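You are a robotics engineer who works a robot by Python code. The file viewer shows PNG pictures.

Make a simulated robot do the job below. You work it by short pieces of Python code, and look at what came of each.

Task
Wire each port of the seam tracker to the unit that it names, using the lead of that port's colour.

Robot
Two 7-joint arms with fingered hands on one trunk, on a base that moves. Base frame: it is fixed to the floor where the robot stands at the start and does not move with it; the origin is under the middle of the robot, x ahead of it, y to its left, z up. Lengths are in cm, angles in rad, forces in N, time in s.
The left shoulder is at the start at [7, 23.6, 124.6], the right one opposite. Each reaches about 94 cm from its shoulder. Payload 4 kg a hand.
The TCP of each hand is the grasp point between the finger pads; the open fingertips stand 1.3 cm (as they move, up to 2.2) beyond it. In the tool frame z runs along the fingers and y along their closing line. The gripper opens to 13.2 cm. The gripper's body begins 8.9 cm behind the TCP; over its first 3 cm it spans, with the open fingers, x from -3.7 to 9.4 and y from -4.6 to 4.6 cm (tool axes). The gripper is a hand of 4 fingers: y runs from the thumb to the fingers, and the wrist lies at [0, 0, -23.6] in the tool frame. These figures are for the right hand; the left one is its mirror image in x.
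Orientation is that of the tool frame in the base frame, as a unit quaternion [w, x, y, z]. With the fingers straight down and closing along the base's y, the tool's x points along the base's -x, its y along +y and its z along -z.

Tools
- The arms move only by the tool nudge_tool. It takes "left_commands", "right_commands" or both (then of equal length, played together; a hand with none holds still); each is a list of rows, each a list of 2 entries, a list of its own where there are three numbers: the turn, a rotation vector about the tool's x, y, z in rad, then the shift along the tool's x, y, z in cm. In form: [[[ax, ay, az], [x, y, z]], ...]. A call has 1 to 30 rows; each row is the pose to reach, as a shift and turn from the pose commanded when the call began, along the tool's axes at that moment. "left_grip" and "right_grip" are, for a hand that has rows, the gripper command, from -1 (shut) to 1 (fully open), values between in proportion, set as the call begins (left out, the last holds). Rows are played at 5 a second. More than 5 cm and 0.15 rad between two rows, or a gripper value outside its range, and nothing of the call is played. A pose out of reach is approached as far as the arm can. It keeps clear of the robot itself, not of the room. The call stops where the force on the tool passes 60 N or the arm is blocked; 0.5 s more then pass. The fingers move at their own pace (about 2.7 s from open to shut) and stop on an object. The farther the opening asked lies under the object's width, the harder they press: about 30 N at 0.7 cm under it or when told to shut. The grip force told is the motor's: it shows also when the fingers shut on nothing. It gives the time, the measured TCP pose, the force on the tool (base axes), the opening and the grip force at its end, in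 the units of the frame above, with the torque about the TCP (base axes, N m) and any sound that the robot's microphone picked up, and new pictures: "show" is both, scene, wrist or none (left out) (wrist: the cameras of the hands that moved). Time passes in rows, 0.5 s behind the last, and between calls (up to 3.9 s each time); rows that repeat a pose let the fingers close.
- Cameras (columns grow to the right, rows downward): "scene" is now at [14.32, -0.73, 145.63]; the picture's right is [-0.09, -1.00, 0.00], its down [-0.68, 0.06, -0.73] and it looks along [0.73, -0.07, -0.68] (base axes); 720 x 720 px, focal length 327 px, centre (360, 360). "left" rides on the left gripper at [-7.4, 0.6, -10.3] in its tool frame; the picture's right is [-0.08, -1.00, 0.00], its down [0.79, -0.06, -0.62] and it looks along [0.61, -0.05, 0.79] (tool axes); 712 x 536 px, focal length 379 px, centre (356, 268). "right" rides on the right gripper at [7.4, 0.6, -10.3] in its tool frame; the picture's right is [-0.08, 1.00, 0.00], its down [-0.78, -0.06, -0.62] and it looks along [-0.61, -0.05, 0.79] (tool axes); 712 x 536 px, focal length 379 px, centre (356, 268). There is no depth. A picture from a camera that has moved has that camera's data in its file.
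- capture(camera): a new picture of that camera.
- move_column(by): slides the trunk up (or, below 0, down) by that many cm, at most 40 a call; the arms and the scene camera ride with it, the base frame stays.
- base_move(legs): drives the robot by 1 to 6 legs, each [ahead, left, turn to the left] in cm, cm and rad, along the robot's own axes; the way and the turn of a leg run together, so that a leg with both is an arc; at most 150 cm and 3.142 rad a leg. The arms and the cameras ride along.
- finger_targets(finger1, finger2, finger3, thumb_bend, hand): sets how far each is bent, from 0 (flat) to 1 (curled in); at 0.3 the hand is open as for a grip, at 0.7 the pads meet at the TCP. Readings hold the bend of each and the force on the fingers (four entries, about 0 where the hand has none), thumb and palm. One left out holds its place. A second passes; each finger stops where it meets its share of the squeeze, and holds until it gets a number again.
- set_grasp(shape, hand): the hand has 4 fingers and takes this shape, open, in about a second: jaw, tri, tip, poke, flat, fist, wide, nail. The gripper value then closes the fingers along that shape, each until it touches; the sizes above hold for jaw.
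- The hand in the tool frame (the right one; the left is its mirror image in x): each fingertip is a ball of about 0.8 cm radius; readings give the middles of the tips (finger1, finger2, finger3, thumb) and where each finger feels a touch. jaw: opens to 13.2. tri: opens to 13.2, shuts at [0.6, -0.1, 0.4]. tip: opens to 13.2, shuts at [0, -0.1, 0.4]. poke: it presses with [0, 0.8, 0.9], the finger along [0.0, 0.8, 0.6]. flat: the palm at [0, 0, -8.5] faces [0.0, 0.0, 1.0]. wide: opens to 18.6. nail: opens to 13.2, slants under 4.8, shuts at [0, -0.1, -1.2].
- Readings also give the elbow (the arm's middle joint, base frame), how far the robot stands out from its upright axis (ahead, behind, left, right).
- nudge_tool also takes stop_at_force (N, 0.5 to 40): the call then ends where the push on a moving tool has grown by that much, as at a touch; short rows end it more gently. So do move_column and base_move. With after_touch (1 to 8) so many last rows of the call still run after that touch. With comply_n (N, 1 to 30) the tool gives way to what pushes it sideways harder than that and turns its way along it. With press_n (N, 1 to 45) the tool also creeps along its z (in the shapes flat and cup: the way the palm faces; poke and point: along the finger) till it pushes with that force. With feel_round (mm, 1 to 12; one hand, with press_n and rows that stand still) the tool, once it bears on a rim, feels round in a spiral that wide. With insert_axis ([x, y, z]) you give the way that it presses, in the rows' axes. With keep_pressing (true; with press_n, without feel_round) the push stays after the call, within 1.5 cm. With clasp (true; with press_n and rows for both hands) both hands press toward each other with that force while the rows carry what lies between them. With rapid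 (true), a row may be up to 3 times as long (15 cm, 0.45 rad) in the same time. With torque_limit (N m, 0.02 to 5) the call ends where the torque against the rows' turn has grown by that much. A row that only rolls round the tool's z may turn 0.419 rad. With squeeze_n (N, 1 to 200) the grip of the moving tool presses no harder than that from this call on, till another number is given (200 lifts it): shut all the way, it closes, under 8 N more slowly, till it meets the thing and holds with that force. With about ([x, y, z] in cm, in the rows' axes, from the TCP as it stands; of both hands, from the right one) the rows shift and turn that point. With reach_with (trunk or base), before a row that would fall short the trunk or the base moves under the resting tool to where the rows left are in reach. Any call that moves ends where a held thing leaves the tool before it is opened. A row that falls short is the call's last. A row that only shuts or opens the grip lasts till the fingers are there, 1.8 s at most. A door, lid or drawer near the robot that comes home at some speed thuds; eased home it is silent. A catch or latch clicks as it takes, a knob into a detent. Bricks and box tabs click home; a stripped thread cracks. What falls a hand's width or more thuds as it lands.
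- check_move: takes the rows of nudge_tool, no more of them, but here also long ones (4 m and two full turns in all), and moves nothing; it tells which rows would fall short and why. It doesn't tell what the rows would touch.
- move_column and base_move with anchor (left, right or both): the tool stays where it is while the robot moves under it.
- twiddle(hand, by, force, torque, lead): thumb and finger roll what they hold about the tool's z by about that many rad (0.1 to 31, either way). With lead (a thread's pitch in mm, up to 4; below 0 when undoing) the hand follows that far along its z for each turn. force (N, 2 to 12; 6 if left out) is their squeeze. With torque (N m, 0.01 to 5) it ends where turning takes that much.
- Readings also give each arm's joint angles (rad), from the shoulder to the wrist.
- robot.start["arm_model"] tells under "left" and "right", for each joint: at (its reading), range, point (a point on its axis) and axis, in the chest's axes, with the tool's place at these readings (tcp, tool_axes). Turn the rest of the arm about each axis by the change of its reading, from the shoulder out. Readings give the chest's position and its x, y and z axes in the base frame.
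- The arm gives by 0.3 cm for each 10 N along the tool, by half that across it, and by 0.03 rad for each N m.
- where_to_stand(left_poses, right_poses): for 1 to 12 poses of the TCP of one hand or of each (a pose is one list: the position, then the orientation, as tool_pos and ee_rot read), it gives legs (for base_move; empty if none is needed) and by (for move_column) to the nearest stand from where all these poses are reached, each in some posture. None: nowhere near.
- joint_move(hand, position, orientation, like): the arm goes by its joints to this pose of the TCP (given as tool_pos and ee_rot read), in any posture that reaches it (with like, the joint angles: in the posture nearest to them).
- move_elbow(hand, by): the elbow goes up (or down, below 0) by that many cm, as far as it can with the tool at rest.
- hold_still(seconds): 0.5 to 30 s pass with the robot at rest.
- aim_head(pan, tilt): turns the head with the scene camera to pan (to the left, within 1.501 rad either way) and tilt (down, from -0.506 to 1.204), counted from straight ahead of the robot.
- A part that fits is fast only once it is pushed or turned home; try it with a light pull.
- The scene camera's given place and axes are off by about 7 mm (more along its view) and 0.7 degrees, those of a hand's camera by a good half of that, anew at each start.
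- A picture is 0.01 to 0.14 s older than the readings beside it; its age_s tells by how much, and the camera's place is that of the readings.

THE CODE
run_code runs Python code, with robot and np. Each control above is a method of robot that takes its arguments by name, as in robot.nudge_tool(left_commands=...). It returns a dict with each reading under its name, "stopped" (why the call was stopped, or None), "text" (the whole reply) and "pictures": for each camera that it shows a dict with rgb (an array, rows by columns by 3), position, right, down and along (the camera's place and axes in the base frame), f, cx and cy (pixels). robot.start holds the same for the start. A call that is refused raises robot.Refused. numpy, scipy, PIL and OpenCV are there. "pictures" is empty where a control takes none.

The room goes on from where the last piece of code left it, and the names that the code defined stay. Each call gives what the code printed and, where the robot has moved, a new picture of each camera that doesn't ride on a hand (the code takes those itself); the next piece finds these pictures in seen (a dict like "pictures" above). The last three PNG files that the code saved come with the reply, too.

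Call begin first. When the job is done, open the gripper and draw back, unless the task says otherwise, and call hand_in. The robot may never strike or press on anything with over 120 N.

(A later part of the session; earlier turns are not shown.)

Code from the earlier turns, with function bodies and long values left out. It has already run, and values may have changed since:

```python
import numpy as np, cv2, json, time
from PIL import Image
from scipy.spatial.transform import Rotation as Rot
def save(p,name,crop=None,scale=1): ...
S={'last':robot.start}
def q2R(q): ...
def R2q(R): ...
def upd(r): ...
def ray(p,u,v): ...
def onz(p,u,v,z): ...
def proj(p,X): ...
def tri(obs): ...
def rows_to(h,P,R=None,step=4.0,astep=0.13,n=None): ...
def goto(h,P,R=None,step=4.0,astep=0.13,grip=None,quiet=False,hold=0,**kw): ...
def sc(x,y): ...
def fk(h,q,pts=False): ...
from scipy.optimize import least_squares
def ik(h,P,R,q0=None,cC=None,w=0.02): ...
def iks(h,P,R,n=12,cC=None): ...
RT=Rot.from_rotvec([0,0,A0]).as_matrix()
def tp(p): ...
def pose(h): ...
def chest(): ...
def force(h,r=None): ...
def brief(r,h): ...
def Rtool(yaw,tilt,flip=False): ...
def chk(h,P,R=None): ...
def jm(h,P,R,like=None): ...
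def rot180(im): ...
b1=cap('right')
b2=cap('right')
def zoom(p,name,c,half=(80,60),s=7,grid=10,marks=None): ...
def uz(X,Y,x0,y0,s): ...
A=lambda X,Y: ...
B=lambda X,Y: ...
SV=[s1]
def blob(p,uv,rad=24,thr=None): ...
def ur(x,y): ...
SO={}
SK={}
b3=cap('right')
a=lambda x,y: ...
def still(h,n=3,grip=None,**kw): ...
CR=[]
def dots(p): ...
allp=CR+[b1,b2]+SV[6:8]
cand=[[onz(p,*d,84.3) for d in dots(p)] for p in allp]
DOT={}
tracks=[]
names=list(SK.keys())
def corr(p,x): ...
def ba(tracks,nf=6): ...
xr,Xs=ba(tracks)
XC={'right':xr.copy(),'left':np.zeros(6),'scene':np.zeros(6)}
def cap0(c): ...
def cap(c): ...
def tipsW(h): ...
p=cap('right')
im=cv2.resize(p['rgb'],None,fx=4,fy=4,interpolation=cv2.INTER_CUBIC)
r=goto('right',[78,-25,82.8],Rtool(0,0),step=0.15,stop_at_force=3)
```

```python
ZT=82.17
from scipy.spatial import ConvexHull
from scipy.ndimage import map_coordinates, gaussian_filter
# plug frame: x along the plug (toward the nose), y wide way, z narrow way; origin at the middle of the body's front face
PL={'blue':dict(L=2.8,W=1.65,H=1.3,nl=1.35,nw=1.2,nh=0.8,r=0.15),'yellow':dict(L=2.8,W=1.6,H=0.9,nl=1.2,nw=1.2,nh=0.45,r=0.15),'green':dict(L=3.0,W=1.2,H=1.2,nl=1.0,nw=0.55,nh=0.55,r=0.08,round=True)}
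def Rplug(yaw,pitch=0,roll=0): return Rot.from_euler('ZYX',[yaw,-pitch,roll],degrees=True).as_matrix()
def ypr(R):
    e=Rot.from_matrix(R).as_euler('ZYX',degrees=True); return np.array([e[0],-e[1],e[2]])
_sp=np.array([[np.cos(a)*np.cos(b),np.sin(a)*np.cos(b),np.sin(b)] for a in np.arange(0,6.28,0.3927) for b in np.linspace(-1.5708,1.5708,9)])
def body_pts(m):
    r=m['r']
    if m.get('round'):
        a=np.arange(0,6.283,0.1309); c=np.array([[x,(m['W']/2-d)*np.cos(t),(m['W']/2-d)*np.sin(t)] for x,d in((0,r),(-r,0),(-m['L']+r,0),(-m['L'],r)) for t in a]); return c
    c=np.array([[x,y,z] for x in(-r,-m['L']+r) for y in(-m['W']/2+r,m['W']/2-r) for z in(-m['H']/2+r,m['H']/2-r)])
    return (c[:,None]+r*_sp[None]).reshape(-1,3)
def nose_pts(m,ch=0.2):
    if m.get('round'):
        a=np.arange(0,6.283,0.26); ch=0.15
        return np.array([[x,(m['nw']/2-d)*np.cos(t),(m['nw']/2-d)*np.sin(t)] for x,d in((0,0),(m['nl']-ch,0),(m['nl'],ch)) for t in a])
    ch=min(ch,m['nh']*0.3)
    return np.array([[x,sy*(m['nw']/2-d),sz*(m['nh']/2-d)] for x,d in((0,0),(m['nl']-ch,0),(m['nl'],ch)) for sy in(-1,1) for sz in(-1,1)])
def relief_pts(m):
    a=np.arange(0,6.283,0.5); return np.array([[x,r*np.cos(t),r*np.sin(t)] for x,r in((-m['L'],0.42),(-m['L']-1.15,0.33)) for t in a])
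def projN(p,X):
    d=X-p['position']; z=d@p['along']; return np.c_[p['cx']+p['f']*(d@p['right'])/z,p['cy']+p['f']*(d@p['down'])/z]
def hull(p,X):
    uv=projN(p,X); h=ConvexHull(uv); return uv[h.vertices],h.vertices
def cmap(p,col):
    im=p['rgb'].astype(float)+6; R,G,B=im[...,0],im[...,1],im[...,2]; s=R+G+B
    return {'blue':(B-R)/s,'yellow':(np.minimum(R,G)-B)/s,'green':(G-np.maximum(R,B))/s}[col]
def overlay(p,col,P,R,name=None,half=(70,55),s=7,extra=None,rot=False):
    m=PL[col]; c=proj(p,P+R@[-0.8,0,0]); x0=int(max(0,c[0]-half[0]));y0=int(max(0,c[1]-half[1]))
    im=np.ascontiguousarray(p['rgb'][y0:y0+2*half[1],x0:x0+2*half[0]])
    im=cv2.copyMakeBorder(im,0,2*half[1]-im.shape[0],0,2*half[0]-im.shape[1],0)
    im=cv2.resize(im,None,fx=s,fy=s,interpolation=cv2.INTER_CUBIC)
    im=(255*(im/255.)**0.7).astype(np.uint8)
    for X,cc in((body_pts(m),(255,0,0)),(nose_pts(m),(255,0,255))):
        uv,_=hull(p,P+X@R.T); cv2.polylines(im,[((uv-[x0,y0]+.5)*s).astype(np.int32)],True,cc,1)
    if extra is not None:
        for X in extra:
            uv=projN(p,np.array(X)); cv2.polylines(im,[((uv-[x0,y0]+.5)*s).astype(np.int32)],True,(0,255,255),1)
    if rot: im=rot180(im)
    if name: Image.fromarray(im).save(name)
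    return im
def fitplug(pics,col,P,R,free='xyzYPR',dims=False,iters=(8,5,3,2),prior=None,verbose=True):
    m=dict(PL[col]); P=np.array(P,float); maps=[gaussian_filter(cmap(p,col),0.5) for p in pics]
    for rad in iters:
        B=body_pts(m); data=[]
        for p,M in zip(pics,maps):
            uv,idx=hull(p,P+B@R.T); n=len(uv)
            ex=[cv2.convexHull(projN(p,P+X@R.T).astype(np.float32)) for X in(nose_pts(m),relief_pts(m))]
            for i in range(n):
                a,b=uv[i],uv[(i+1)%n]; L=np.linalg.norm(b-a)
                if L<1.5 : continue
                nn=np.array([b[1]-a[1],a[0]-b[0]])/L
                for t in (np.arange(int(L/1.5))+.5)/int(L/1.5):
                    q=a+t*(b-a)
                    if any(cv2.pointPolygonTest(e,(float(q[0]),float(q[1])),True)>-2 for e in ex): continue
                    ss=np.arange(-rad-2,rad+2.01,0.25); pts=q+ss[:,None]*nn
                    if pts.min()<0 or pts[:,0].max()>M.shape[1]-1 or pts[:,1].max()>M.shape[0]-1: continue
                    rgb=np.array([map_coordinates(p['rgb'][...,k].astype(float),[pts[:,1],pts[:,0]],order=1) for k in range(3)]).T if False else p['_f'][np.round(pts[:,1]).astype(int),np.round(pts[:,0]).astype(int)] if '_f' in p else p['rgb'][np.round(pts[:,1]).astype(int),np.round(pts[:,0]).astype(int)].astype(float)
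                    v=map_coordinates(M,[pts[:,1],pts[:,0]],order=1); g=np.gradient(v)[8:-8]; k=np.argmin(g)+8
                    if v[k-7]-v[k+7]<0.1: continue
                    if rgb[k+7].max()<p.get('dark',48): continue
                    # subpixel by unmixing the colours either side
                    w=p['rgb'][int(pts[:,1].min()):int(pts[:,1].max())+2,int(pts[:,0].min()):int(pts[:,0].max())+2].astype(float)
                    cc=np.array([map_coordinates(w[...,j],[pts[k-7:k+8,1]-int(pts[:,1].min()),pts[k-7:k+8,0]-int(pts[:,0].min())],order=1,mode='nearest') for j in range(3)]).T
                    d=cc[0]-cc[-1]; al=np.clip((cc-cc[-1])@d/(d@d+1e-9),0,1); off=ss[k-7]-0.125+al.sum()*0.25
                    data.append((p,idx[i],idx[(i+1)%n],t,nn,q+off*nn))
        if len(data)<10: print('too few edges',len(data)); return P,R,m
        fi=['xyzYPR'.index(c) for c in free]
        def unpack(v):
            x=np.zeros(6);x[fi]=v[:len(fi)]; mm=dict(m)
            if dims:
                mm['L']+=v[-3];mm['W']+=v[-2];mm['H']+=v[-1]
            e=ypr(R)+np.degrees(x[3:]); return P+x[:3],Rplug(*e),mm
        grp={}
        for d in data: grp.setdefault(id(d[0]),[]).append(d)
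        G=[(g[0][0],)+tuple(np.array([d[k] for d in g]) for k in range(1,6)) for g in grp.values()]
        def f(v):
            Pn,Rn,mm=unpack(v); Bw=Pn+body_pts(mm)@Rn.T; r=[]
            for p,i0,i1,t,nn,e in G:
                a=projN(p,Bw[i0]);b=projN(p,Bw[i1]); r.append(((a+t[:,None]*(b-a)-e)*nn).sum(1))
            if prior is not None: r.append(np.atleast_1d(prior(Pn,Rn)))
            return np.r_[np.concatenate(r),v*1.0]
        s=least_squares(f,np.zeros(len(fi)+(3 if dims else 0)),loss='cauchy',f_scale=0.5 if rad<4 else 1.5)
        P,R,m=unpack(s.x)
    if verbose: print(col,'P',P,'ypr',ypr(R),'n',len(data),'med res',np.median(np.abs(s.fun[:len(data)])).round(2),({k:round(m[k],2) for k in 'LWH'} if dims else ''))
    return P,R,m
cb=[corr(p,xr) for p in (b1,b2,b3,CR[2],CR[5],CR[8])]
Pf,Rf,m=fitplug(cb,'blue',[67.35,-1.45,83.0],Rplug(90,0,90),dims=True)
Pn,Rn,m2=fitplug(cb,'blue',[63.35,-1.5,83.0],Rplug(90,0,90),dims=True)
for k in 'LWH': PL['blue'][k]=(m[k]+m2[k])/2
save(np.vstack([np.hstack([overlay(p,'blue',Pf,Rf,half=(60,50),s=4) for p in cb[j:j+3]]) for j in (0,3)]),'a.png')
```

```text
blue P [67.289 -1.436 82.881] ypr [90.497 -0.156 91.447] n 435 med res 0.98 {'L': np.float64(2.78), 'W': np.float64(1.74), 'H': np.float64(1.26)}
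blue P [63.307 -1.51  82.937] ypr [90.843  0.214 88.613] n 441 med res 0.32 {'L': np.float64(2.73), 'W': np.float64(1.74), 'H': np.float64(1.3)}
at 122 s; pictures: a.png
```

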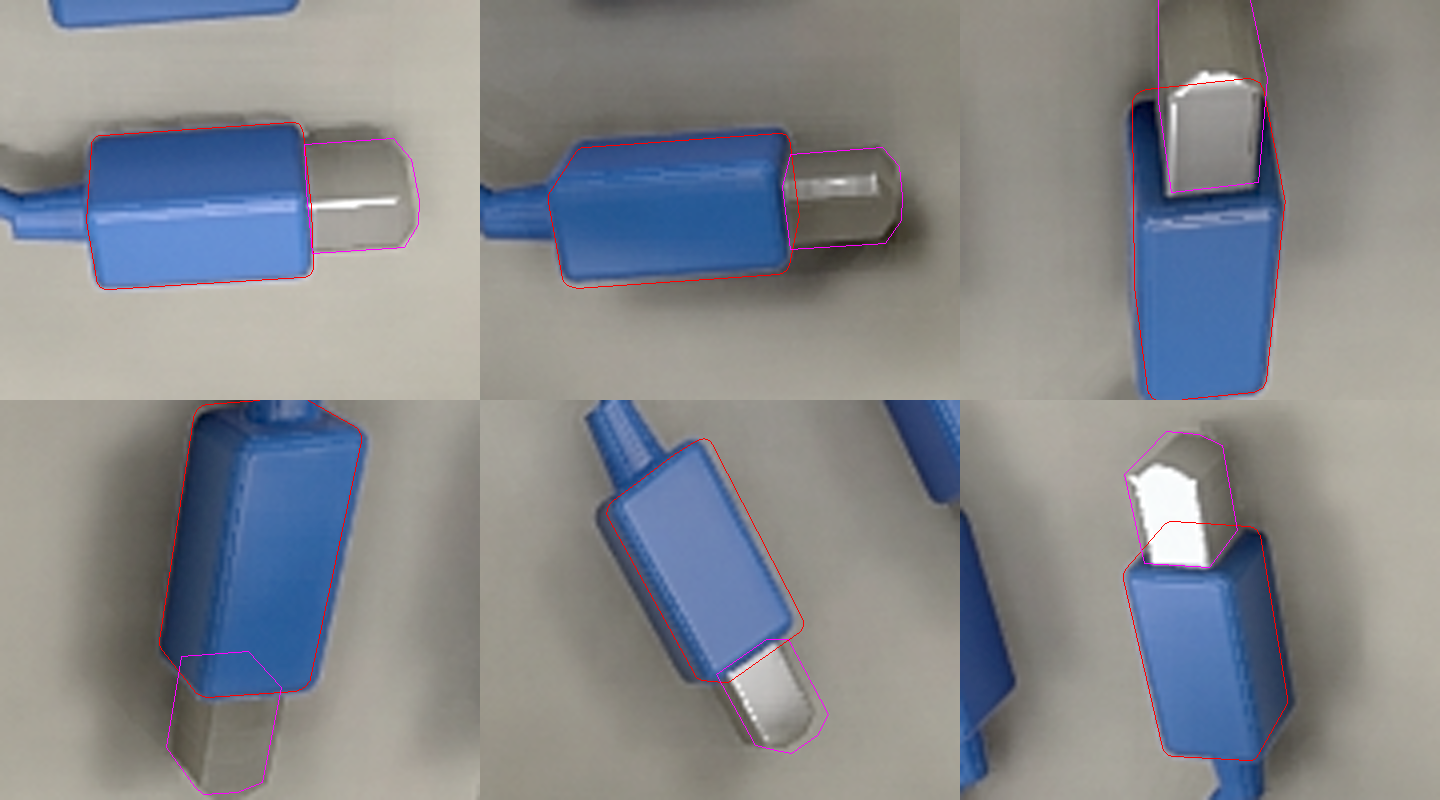

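```python
PL['blue'].update(L=2.75,W=1.72,H=1.28)
def path(h,pts,R=None,grip=None,quiet=False,**kw):
    p0,R0=pose(h); rows=[]
    for q in pts:
        if isinstance(q,tuple): P,Rq=q
        else: P,Rq=q,(R if R is not None else R0)
        rows.append([Rot.from_matrix(R0.T@Rq).as_rotvec().tolist(),(R0.T@(np.array(P)-p0)).tolist()])
    a={h+'_commands':rows}
    if grip is not None: a[h+'_grip']=grip
    r=upd(robot.nudge_tool(**a,**kw))
    if not quiet: brief(r,h)
    return r
def settle(h,P,R,tol=0.05,n=3):
    for i in range(n):
        p,Rm=pose(h)
        if np.linalg.norm(p-P)<tol and np.linalg.norm(Rot.from_matrix(Rm.T@R).as_rotvec())<0.006: break
        goto(h,P,R,quiet=True,hold=1)
    brief(S['last'],h)
Rp=Rtool(0,0)@Rot.from_rotvec([-0.12,0,0]).as_matrix()
print((Rp@[0,10.2,-1.2]))
PIN=np.array([0,-0.08,0.43])
def tcp(pin,R): return np.array(pin,float)-R@PIN
still('right',6,-0.97)
print(S['last']['right_fingertips'],S['last']['right_opening'])
goto('right',tcp([65.3,-2.85,88],Rp),Rp)
settle('right',tcp([65.35,-2.85,85.5],Rp),Rp)
p=cap('right'); zoom(p,'a.png',(356,230),(130,100),4,grid=0); print(tipsW('right'))
```

```text
[0.    9.983 2.412]
[[2.25, 8.42, 0.07], [0.02, 0.5, 0.48], [-2.33, 8.62, 0.04], [-0.03, -0.45, 0.28]] 0.02
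t=126.5 right pos=[65.17 -2.7  88.44] F=[-0.4  0.  -0.3] T=[-0.02 -0.02  0.02] open=0.02 gf=29.5 q=[ 1.73  0.32 -1.92  1.74 -1.13  0.11  1.42] stop=None
t=128.5 right pos=[65.41 -2.9  85.98] F=[ 0.3 -0.1 -0.2] T=[-0.03 -0.01  0.01] open=0.02 gf=30.3 q=[ 1.68  0.32 -1.95  1.71 -1.09  0.08  1.38] stop=None
zoom a.png x0,y0,s 226 130 4
[[63.085  4.89  86.532]
 [65.384 -2.343 85.564]
 [67.724  5.668 86.975]
 [65.436 -3.31  85.648]]
at 129 s; pictures: scene, a.png
```

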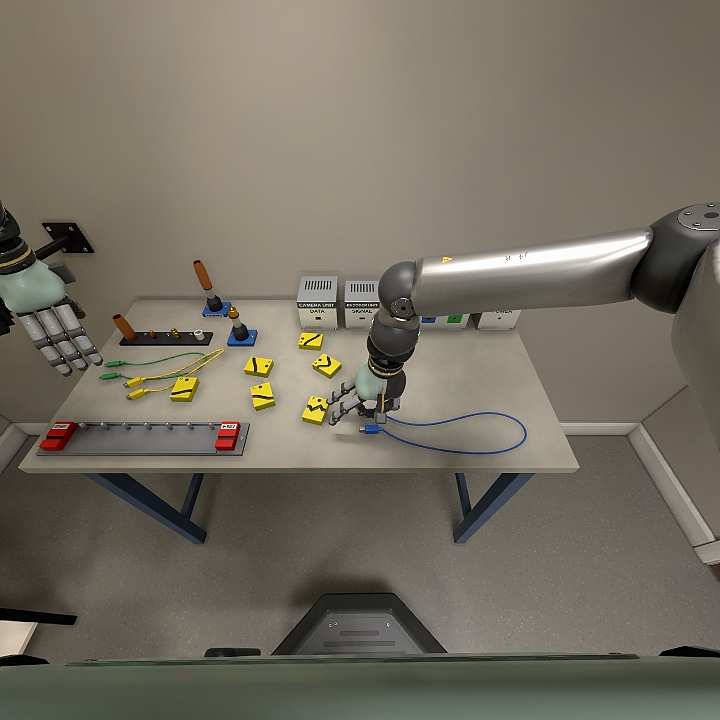

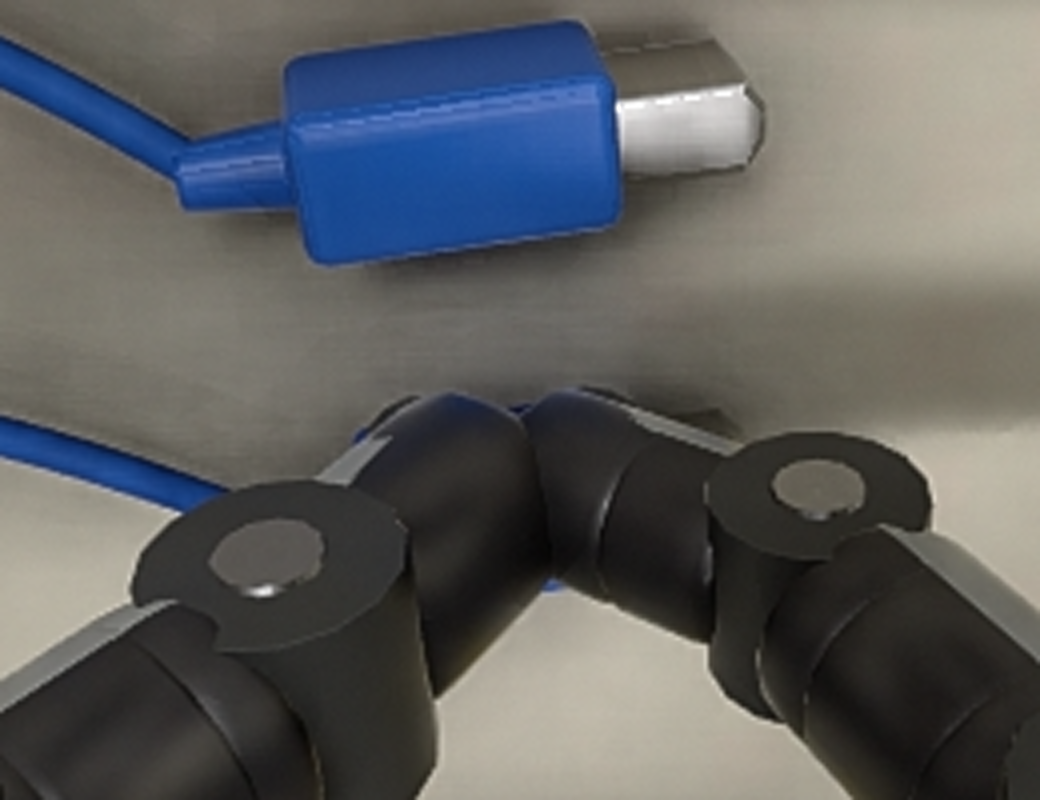

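```python
still('right',6,-0.88)
print(S['last']['right_fingertips'],S['last']['right_opening'],S['last']['right_grip_force'])
settle('right',tcp([65.35,-2.85,83.45],Rp),Rp); print(tipsW('right'))
p=cap('right'); zoom(p,'a.png',(356,230),(130,100),4,grid=0)
```

```text
[[2.31, 10.25, -1.12], [0.02, 1.21, 0.51], [-2.32, 10.23, -1.26], [0.02, -1.42, 0.32]] 0.81 0.0
t=132.5 right pos=[65.34 -3.1  83.79] F=[-0.1 -1.3  0.6] T=[0.01 0.01 0.01] open=0.81 gf=0.0 q=[ 1.64  0.31 -1.97  1.69 -1.07  0.04  1.37] stop=None
[[62.991  6.931 86.13 ]
 [65.318 -1.84  83.43 ]
 [67.621  6.909 86.282]
 [65.327 -4.473 83.301]]
zoom a.png x0,y0,s 226 130 4
at 133 s; pictures: scene, a.png
```

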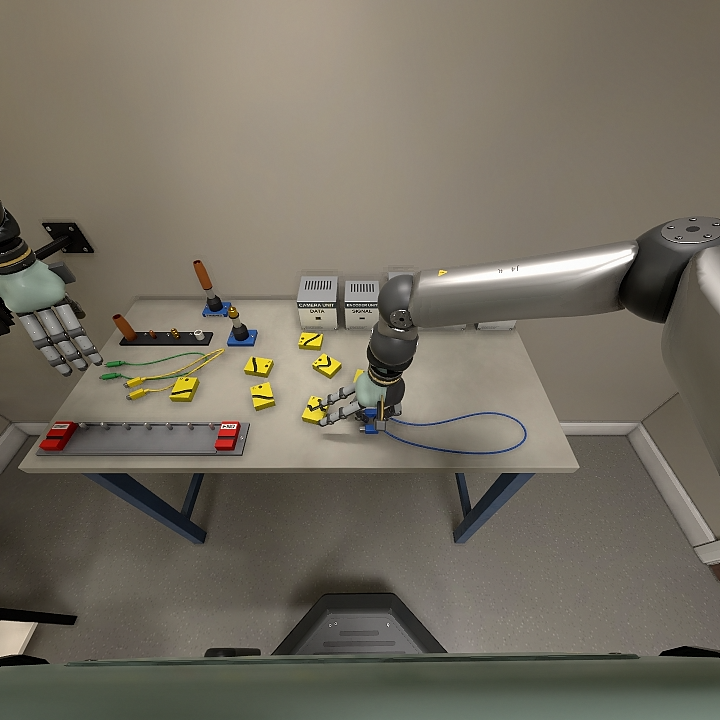

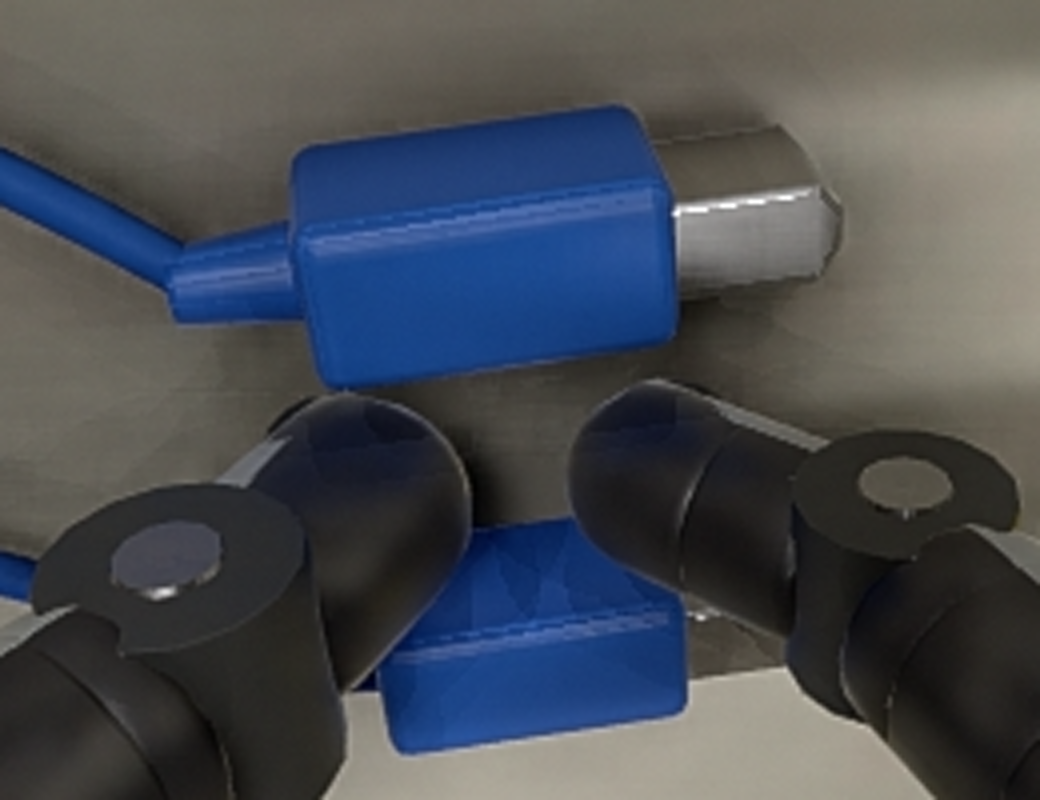

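```python
T=tcp([65.35,-2.85,83.45],Rp); print(T)
r=still('right',6,-0.965); brief(r,'right')
r=upd(robot.hold_still(seconds=1)); brief(r,'right')
for i in range(3):
    goto('right',T,Rp,hold=2)
    print(np.degrees(Rot.from_matrix(pose('right')[1].T@Rp).as_rotvec()),S['last']['chest position'])
print(tipsW('right'))
```

```text
[65.35  -2.822 83.886]
t=134.4 right pos=[65.35 -3.08 83.79] F=[-0.8  1.1 -0.6] T=[-0.01  0.01 -0.01] open=0.0 gf=29.4 q=[ 1.64  0.31 -1.97  1.69 -1.07  0.04  1.37] stop=None
t=135.4 right pos=[65.35 -3.08 83.79] F=[ 0.8 -0.2  0.3] T=[-0.   -0.03  0.  ] open=0.0 gf=30.6 q=[ 1.64  0.31 -1.97  1.69 -1.07  0.04  1.37] stop=None
t=136.2 right pos=[65.36 -2.78 83.84] F=[0.2 0.2 0.1] T=[0.02 0.   0.05] open=0.0 gf=30.0 q=[ 1.64  0.31 -1.96  1.69 -1.07  0.04  1.37] stop=None
[0.05  0.169 0.205] [15.21, -2.57, 124.42]
t=136.9 right pos=[65.22 -2.78 84.03] F=[ 0.2 -0.8  0.6] T=[-0.03  0.   -0.01] open=0.0 gf=30.0 q=[ 1.64  0.3  -1.96  1.68 -1.08  0.05  1.37] stop=None
[ 0.007 -0.259 -0.278] [15.22, -2.57, 124.42]
t=137.6 right pos=[65.41 -2.71 83.74] F=[-0.3  0.6 -0.6] T=[-0.03 -0.03 -0.01] open=0.0 gf=30.2 q=[ 1.64  0.3  -1.97  1.68 -1.07  0.04  1.36] stop=None
[-0.173  0.296  0.337] [15.21, -2.57, 124.42]
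[[63.03   4.972 84.198]
 [65.403 -2.293 83.336]
 [67.709  5.115 84.249]
 [65.447 -3.326 83.477]]
at 138 s; pictures: scene
```

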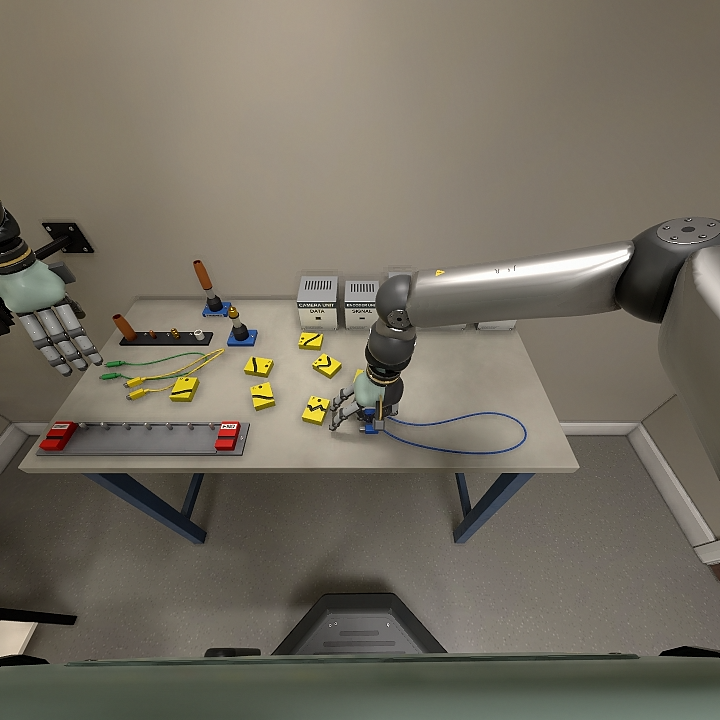

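```python
CMD={h:pose(h) for h in('right','left')}
def fuse(h,g):
    p,R=pose(h); P0,R0=CMD[h]
    CMD[h]=(P0+g*(p-P0),R0@Rot.from_rotvec(g*Rot.from_matrix(R0.T@R).as_rotvec()).as_matrix())
def path(h,pts,R=None,grip=None,quiet=False,gain=0.3,**kw):
    p0,R0=CMD[h]; rows=[]
    for q in pts:
        if isinstance(q,tuple): P,Rq=q
        else: P,Rq=q,(R if R is not None else R0)
        rows.append([Rot.from_matrix(R0.T@Rq).as_rotvec().tolist(),(R0.T@(np.array(P,float)-p0)).tolist()])
    a={h+'_commands':rows}
    if grip is not None: a[h+'_grip']=grip
    r=upd(robot.nudge_tool(**a,**kw))
    CMD[h]=(np.array(P,float),Rq)
    if r['stopped'] or np.linalg.norm(pose(h)[0]-P)>0.6 or 'press_n' in kw or 'comply_n' in kw: CMD[h]=pose(h)
    else: fuse(h,gain)
    if not quiet: brief(r,h)
    for l in r['text'].split('\n'):
        if 'sound' in l or 'heard' in l or 'short' in l or 'click' in l: print('  >>',l)
    return r
def interp(P0,R0,P,R,step,astep):
    P=np.array(P,float); rv=Rot.from_matrix(R0.T@R).as_rotvec()
    n=max(1,int(np.ceil(max(np.linalg.norm(P-P0)/step,np.linalg.norm(rv)/astep))))
    return [(P0+(P-P0)*(i+1)/n,R0@Rot.from_rotvec(rv*(i+1)/n).as_matrix()) for i in range(n)]
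def goto(h,P,R=None,step=3.0,astep=0.12,hold=0,**kw):
    if R is None: R=CMD[h][1]
    pts=interp(*CMD[h],P,R,step,astep); pts+= [pts[-1]]*hold
    while pts:
        r=path(h,pts[:30],**kw); pts=pts[30:]
        if r['stopped']: break
    return r
def rel(h,d,**kw): return goto(h,CMD[h][0]+np.array(d,float),**kw)
def jm(h,P,R,like=None):
    a=dict(hand=h,position=(RT@np.array(P,float)).tolist(),orientation=R2q(RT@R))
    if like is not None: a['like']=[float(x) for x in like]
    r=upd(robot.joint_move(**a)); brief(r,h); CMD[h]=(np.array(P,float),R); 
    if r['stopped'] or np.linalg.norm(pose(h)[0]-P)>0.6: CMD[h]=pose(h)
    return r
r=still('right',6,-0.92); print(r['right_opening'],r['right_grip_force'],r['right_fingertips'])
piv=np.array([67.29+0.64,-2.85,ZT])
pts=[tcp(piv+[a,0,b],Rp) for a,b in [(-2.4,1.2),(-2.2,1.2),(-2.0,1.4),(-1.83,1.68),(-1.65,1.9),(-1.45,2.11),(-1.22,2.3),(-1.0,2.42),(-0.75,2.52),(-0.48,2.6),(-0.2,2.62),(0.1,2.6),(0.4,2.55),(0.6,2.5)]]
path('right',pts,Rp)
p=cap('right'); zoom(p,'a.png',(356,230),(130,100),4,grid=0)
rel('right',[-2,0,3])
p=cap('right'); zoom(p,'b.png',(356,230),(160,130),3,grid=0)
```

```text
0.58 0.1 [[2.3, 10.11, -1.06], [0.05, 1.02, 0.52], [-2.34, 10.21, -1.14], [0.02, -1.17, 0.29]]
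t=142.9 right pos=[68.54 -2.9  85.26] F=[-0.7 -0.2  3. ] T=[ 0.01  0.03 -0.02] open=0.56 gf=0.1 q=[ 1.66  0.29 -1.96  1.57 -1.09  0.12  1.3 ] stop=None
zoom a.png x0,y0,s 226 130 4
t=143.9 right pos=[66.59 -2.98 88.25] F=[-0.3  0.6 -0.1] T=[-0.01  0.01  0.02] open=0.69 gf=0.1 q=[ 1.72  0.32 -1.92  1.69 -1.13  0.13  1.37] stop=None
zoom b.png x0,y0,s 196 100 3
at 144 s; pictures: scene, a.png, b.png
```

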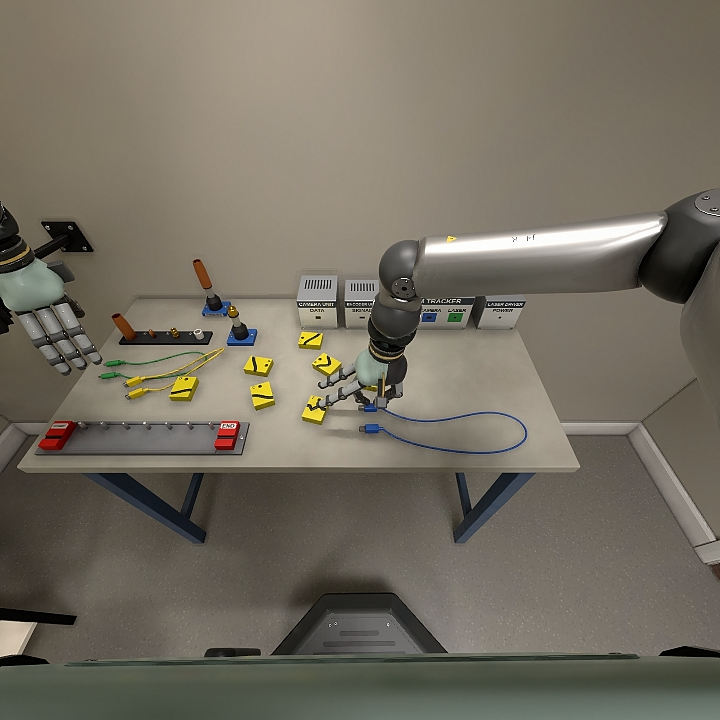

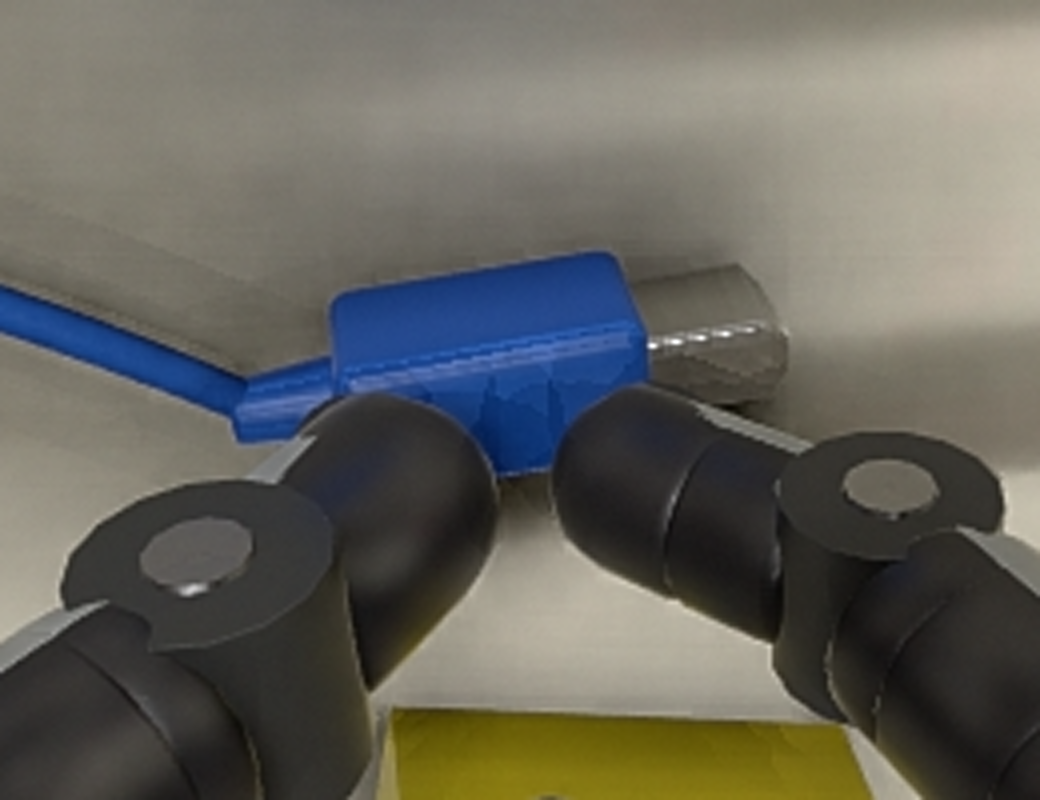

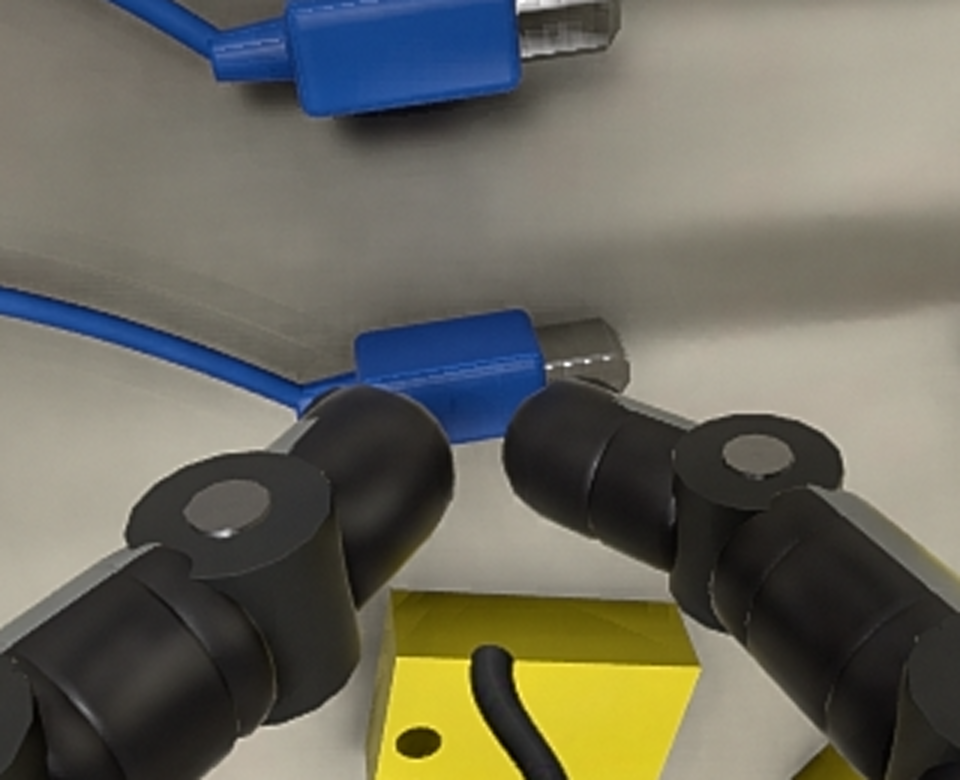

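```python
goto('right',[66,-22,100],Rtool(0,10))
r=still('right',6,-0.55); print(r['right_opening'],r['right_fingertips'])
p=cap('right'); save(p,'a.png',scale=1.5); pk=p
r=upd(robot.set_grasp(shape='tip',hand='left')); r=still('left',8,-0.55); print(r['left_opening'],r['left_fingertips'])
pl=cap('left'); save(pl,'b.png',scale=1.5)
```

```text
t=146.0 right pos=[ 66.11 -22.08  99.97] F=[-0.6 -0.8  0.1] T=[-0.02  0.03  0.02] open=0.69 gf=0.1 q=[ 2.1   0.77 -2.03  2.06 -1.27  0.13  1.24] stop=None
3.09 [[2.3, 10.11, -1.06], [-0.03, 2.29, 0.57], [-2.34, 10.21, -1.14], [-0.07, -2.38, 0.31]]
3.04 [[-2.34, 10.24, -1.22], [0.01, 2.27, 0.48], [2.35, 10.27, -1.2], [-0.04, -2.5, 0.28]]
at 153 s; pictures: scene, a.png, b.png
```

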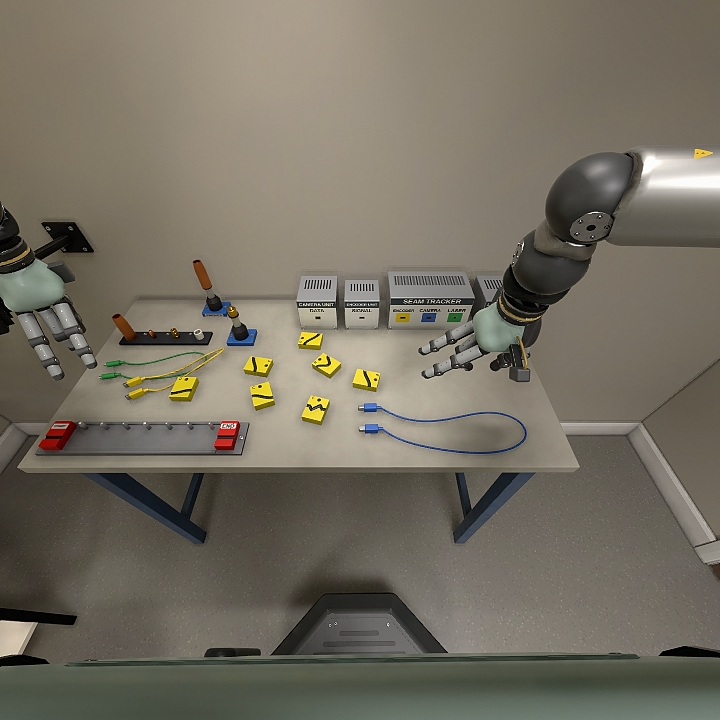

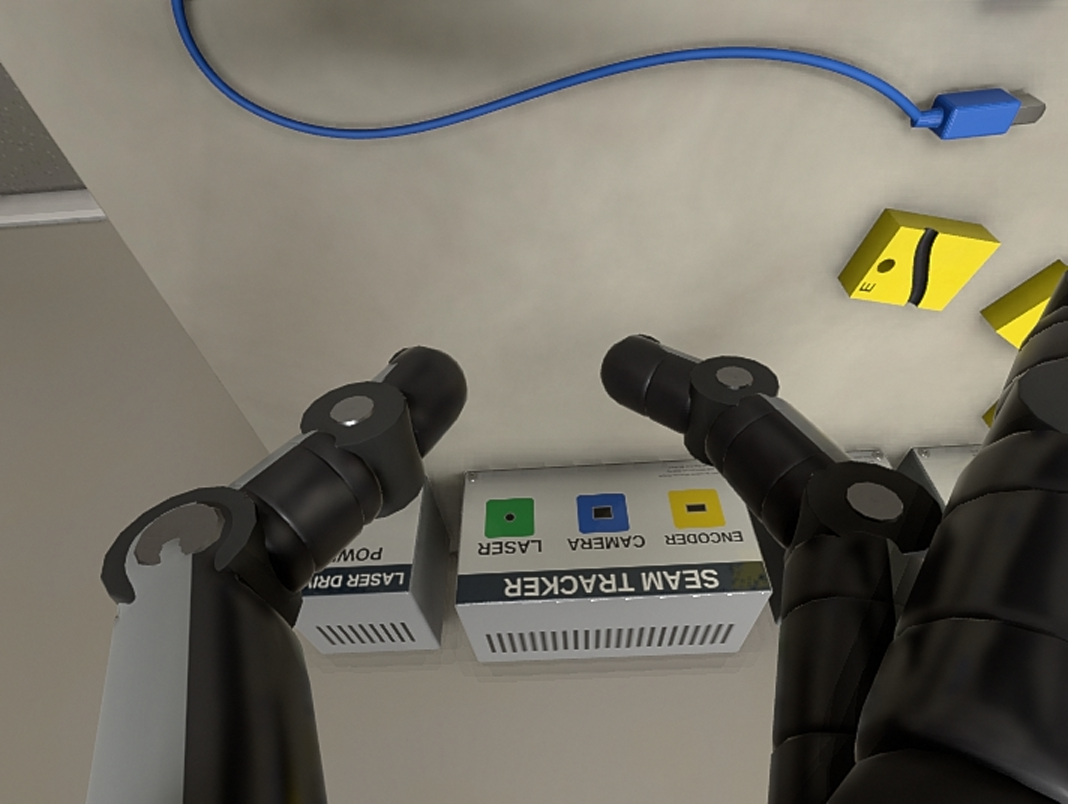

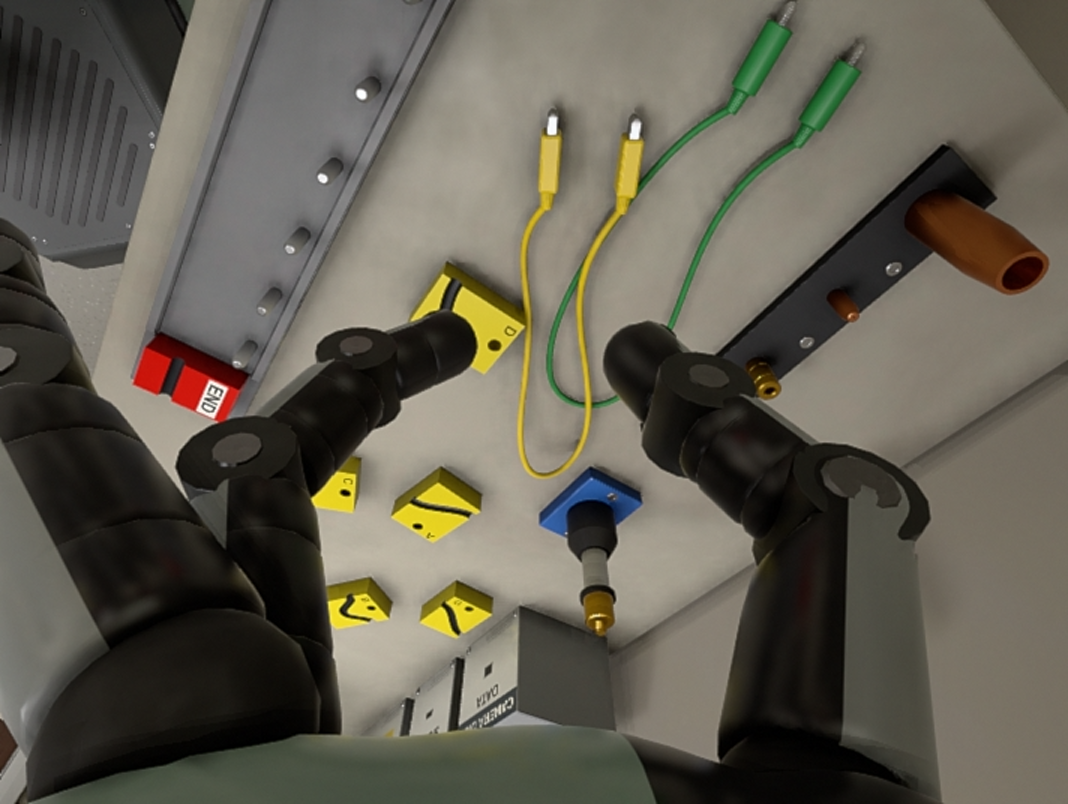

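```python
def totool(p,u,v,x):
    P,R=p['pose']; o,d=ray(p,u,v); o=R.T@(o-P); d=R.T@d; return o+d*(x-o[0])/d[0]
for n,uv,x in [('f DIP',(735,378),1.0),('f PIP',(873,501),1.1),('t DIP',(351,410),1.15),('t PIP',(176,535),1.3),('f ball',(636,370),0),('t ball',(426,385),0)]:
    print(n,totool(pk,uv[0]/1.5,uv[1]/1.5,x))
def chain(pts,rs,ds=0.5):
    out=[]
    for a,b,ra,rb in zip(pts[:-1],pts[1:],rs[:-1],rs[1:]):
        a=np.array(a,float);b=np.array(b,float); n=int(np.linalg.norm(b-a)/ds)+2
        for t in np.linspace(0,1,n): out.append(np.r_[a+t*(b-a),ra+t*(rb-ra)])
    return out
def hand_spheres(h,op):
    d=(op-3.09)/2
    s=chain([[0,2.3+d,0.5],[0,3.8+d,-0.6],[0,5.3+0.8*d,-3.1],[0,3.3,-8.6]],[0.82,1.15,1.3,1.3])
    s+=chain([[0,-2.45+d*-1,0.35],[0,-3.6-d,-1.1],[0,-5.3-0.8*d,-3.7],[0,-3.4,-8.8]],[0.95,1.3,1.5,1.5])
    for x in(-2.3,2.3): s+=chain([[x,10.2,-1.15],[x,3.3,-8.6]],[0.9,1.3])+chain([[x,8.3,0.1],[x,6.8,-3.6],[x,3.3,-8.6]],[0.9,1.2,1.3])
    for x in(-1.5,1.5):
        for y in(-2.3,0,2.3): s+=[np.r_[x,y,-11,2.6]]
    s+=chain([[0,0,-13],[0,0,-26]],[4.6,5.2],2)
    s+=chain([[4,0.6,-12],[8,0.6,-10.8]],[1.3,2.3],1)+[np.r_[-5,0,-12,2.0]]
    s=np.array(s)
    if h=='left': s[:,0]*=-1
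    return s
def world_sph(h,P,R,op):
    s=hand_spheres(h,op); return np.c_[P+s[:,:3]@R.T,s[:,3]]
def clear(a,b):
    D=np.linalg.norm(a[:,None,:3]-b[None,:,:3],axis=2)-a[:,None,3]-b[None,:,3]; i,j=np.unravel_index(D.argmin(),D.shape); return round(D.min(),2),i,j
# plug frame: x=axis. picker (left) closes along plug z (narrow); taker (right) closes along plug y (wide)
def Rx(d): return Rot.from_rotvec([np.radians(d),0,0]).as_matrix()
for t1,t2 in [(0,30),(0,45),(-15,30),(-15,45),(-30,30),(-30,45),(-45,45)]:
  for a1,a2 in [(-0.8,-1.9),(-1.3,-1.6)]:
    res=[]
    for sg in(90,-90):
      for f1 in(False,True):
        for f2 in (True,False):
          R2=Rtool(0,t2,f2); R1=Rx(sg)@Rtool(0,t1,f1)
          A_=world_sph('left',tcp([a1,0,0],R1),R1,0.9)
          res.append((sg,f1,f2,[clear(A_,world_sph('right',tcp([a2,0,0],R2),R2,op))[0] for op in(1.5,3.2)]))
    res.sort(key=lambda r:-min(r[3])); print(t1,t2,a1,a2,[(r[0],int(r[1]),int(r[2]),float(min(r[3]))) for r in res[:5]])
```

```text
f DIP [ 1.     3.897 -1.227]
f PIP [ 1.1    4.876 -4.382]
t DIP [ 1.15  -3.124 -1.617]
t PIP [ 1.3   -4.897 -4.455]
f ball [0.    2.393 0.643]
t ball [ 0.    -2.302  0.616]
0 30 -0.8 -1.9 [(90, 1, 0, -0.17), (-90, 0, 1, -0.17), (90, 0, 0, -0.69), (-90, 1, 1, -0.69), (90, 1, 1, -2.08)]
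0 30 -1.3 -1.6 [(90, 1, 0, -0.73), (-90, 0, 1, -0.73), (90, 0, 0, -1.25), (-90, 1, 1, -1.25), (90, 0, 1, -2.25)]
0 45 -0.8 -1.9 [(90, 0, 0, 0.28), (-90, 1, 1, 0.28), (90, 1, 0, 0.15), (-90, 0, 1, 0.15), (90, 1, 1, -1.94)]
0 45 -1.3 -1.6 [(90, 0, 0, -0.07), (-90, 1, 1, -0.07), (90, 1, 0, -0.36), (-90, 0, 1, -0.36), (90, 1, 1, -2.02)]
-15 30 -0.8 -1.9 [(90, 0, 0, 0.22), (-90, 1, 1, 0.22), (90, 1, 0, 0.18), (-90, 0, 1, 0.18), (90, 1, 1, -1.66)]
-15 30 -1.3 -1.6 [(90, 1, 0, -0.39), (-90, 0, 1, -0.39), (90, 0, 0, -0.57), (-90, 1, 1, -0.57), (90, 1, 1, -2.17)]
-15 45 -0.8 -1.9 [(90, 0, 0, 0.37), (-90, 1, 1, 0.37), (90, 1, 0, 0.29), (-90, 0, 1, 0.29), (90, 1, 1, -1.05)]
-15 45 -1.3 -1.6 [(90, 0, 0, 0.05), (-90, 1, 1, 0.05), (90, 1, 0, -0.13), (-90, 0, 1, -0.13), (90, 1, 1, -1.69)]
-30 30 -0.8 -1.9 [(90, 1, 1, 0.46), (-90, 0, 0, 0.46), (90, 0, 0, 0.44), (-90, 1, 1, 0.44), (90, 1, 0, 0.36)]
-30 30 -1.3 -1.6 [(90, 0, 0, 0.05), (90, 1, 1, 0.05), (-90, 0, 0, 0.05), (-90, 1, 1, 0.05), (90, 1, 0, -0.1)]
-30 45 -0.8 -1.9 [(90, 1, 1, 0.47), (-90, 0, 0, 0.47), (90, 0, 1, 0.46), (-90, 1, 0, 0.46), (90, 0, 0, 0.44)]
-30 45 -1.3 -1.6 [(90, 1, 1, 0.18), (-90, 0, 0, 0.18), (90, 0, 0, 0.1), (-90, 1, 1, 0.1), (90, 1, 0, 0.02)]
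-45 45 -0.8 -1.9 [(90, 0, 1, 0.48), (-90, 1, 0, 0.48), (90, 1, 1, 0.47), (-90, 0, 0, 0.47), (90, 0, 0, 0.46)]
-45 45 -1.3 -1.6 [(90, 0, 1, 0.2), (-90, 1, 0, 0.2), (90, 1, 1, 0.18), (-90, 0, 0, 0.18), (90, 0, 0, 0.16)]
at 153 s; pictures: none, as the robot has not moved
```

```python
XC['right'][:3]=xr[:3]-0.15*np.array([0,-0.62,0.79])
r=upd(robot.finger_targets(hand='right',finger1=1.0,finger3=1.0))
r=upd(robot.hold_still(seconds=2))
print({k:v for k,v in r.items() if k.startswith('right')})
p=cap('right'); save(p,'a.png',scale=1.5)
q=cap('scene'); c=proj(q,pose('right')[0]); zoom(q,'b.png',c-[0,20],(70,70),6,grid=0)
```

```text
{'right_tool_pos': [61.08, -33.46, 100.06], 'right_ee_rot': [0.089, 0.088, 0.992, -0.008], 'right_force': [0.1, 0.4, -0.5], 'right_mean force': [-0.02, -0.13, 0.2], 'right_wrist_torque': [-0.01, 0.04, 0.0], 'right_opening': 1.41, 'right_grip_force': 0.0, 'right_shape': 'fingers', 'right_bend': [0.85, 0.61, 0.83, 0.61], 'right_finger forces': [0.0, 0.1, 0.0, 0.0, 0.1, 0.1], 'right_fingertips': [[2.25, -1.82, -1.28], [-0.03, 2.29, 0.57], [-2.28, -1.71, -0.97], [-0.07, -2.38, 0.31]], 'right_joint angles': [2.1, 0.775, -2.032, 2.07, -1.267, 0.119, 1.251], 'right_elbow': [36.64, -53.35, 136.45]}
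zoom b.png x0,y0,s 413 276 6
at 156 s; pictures: scene, a.png, b.png
```

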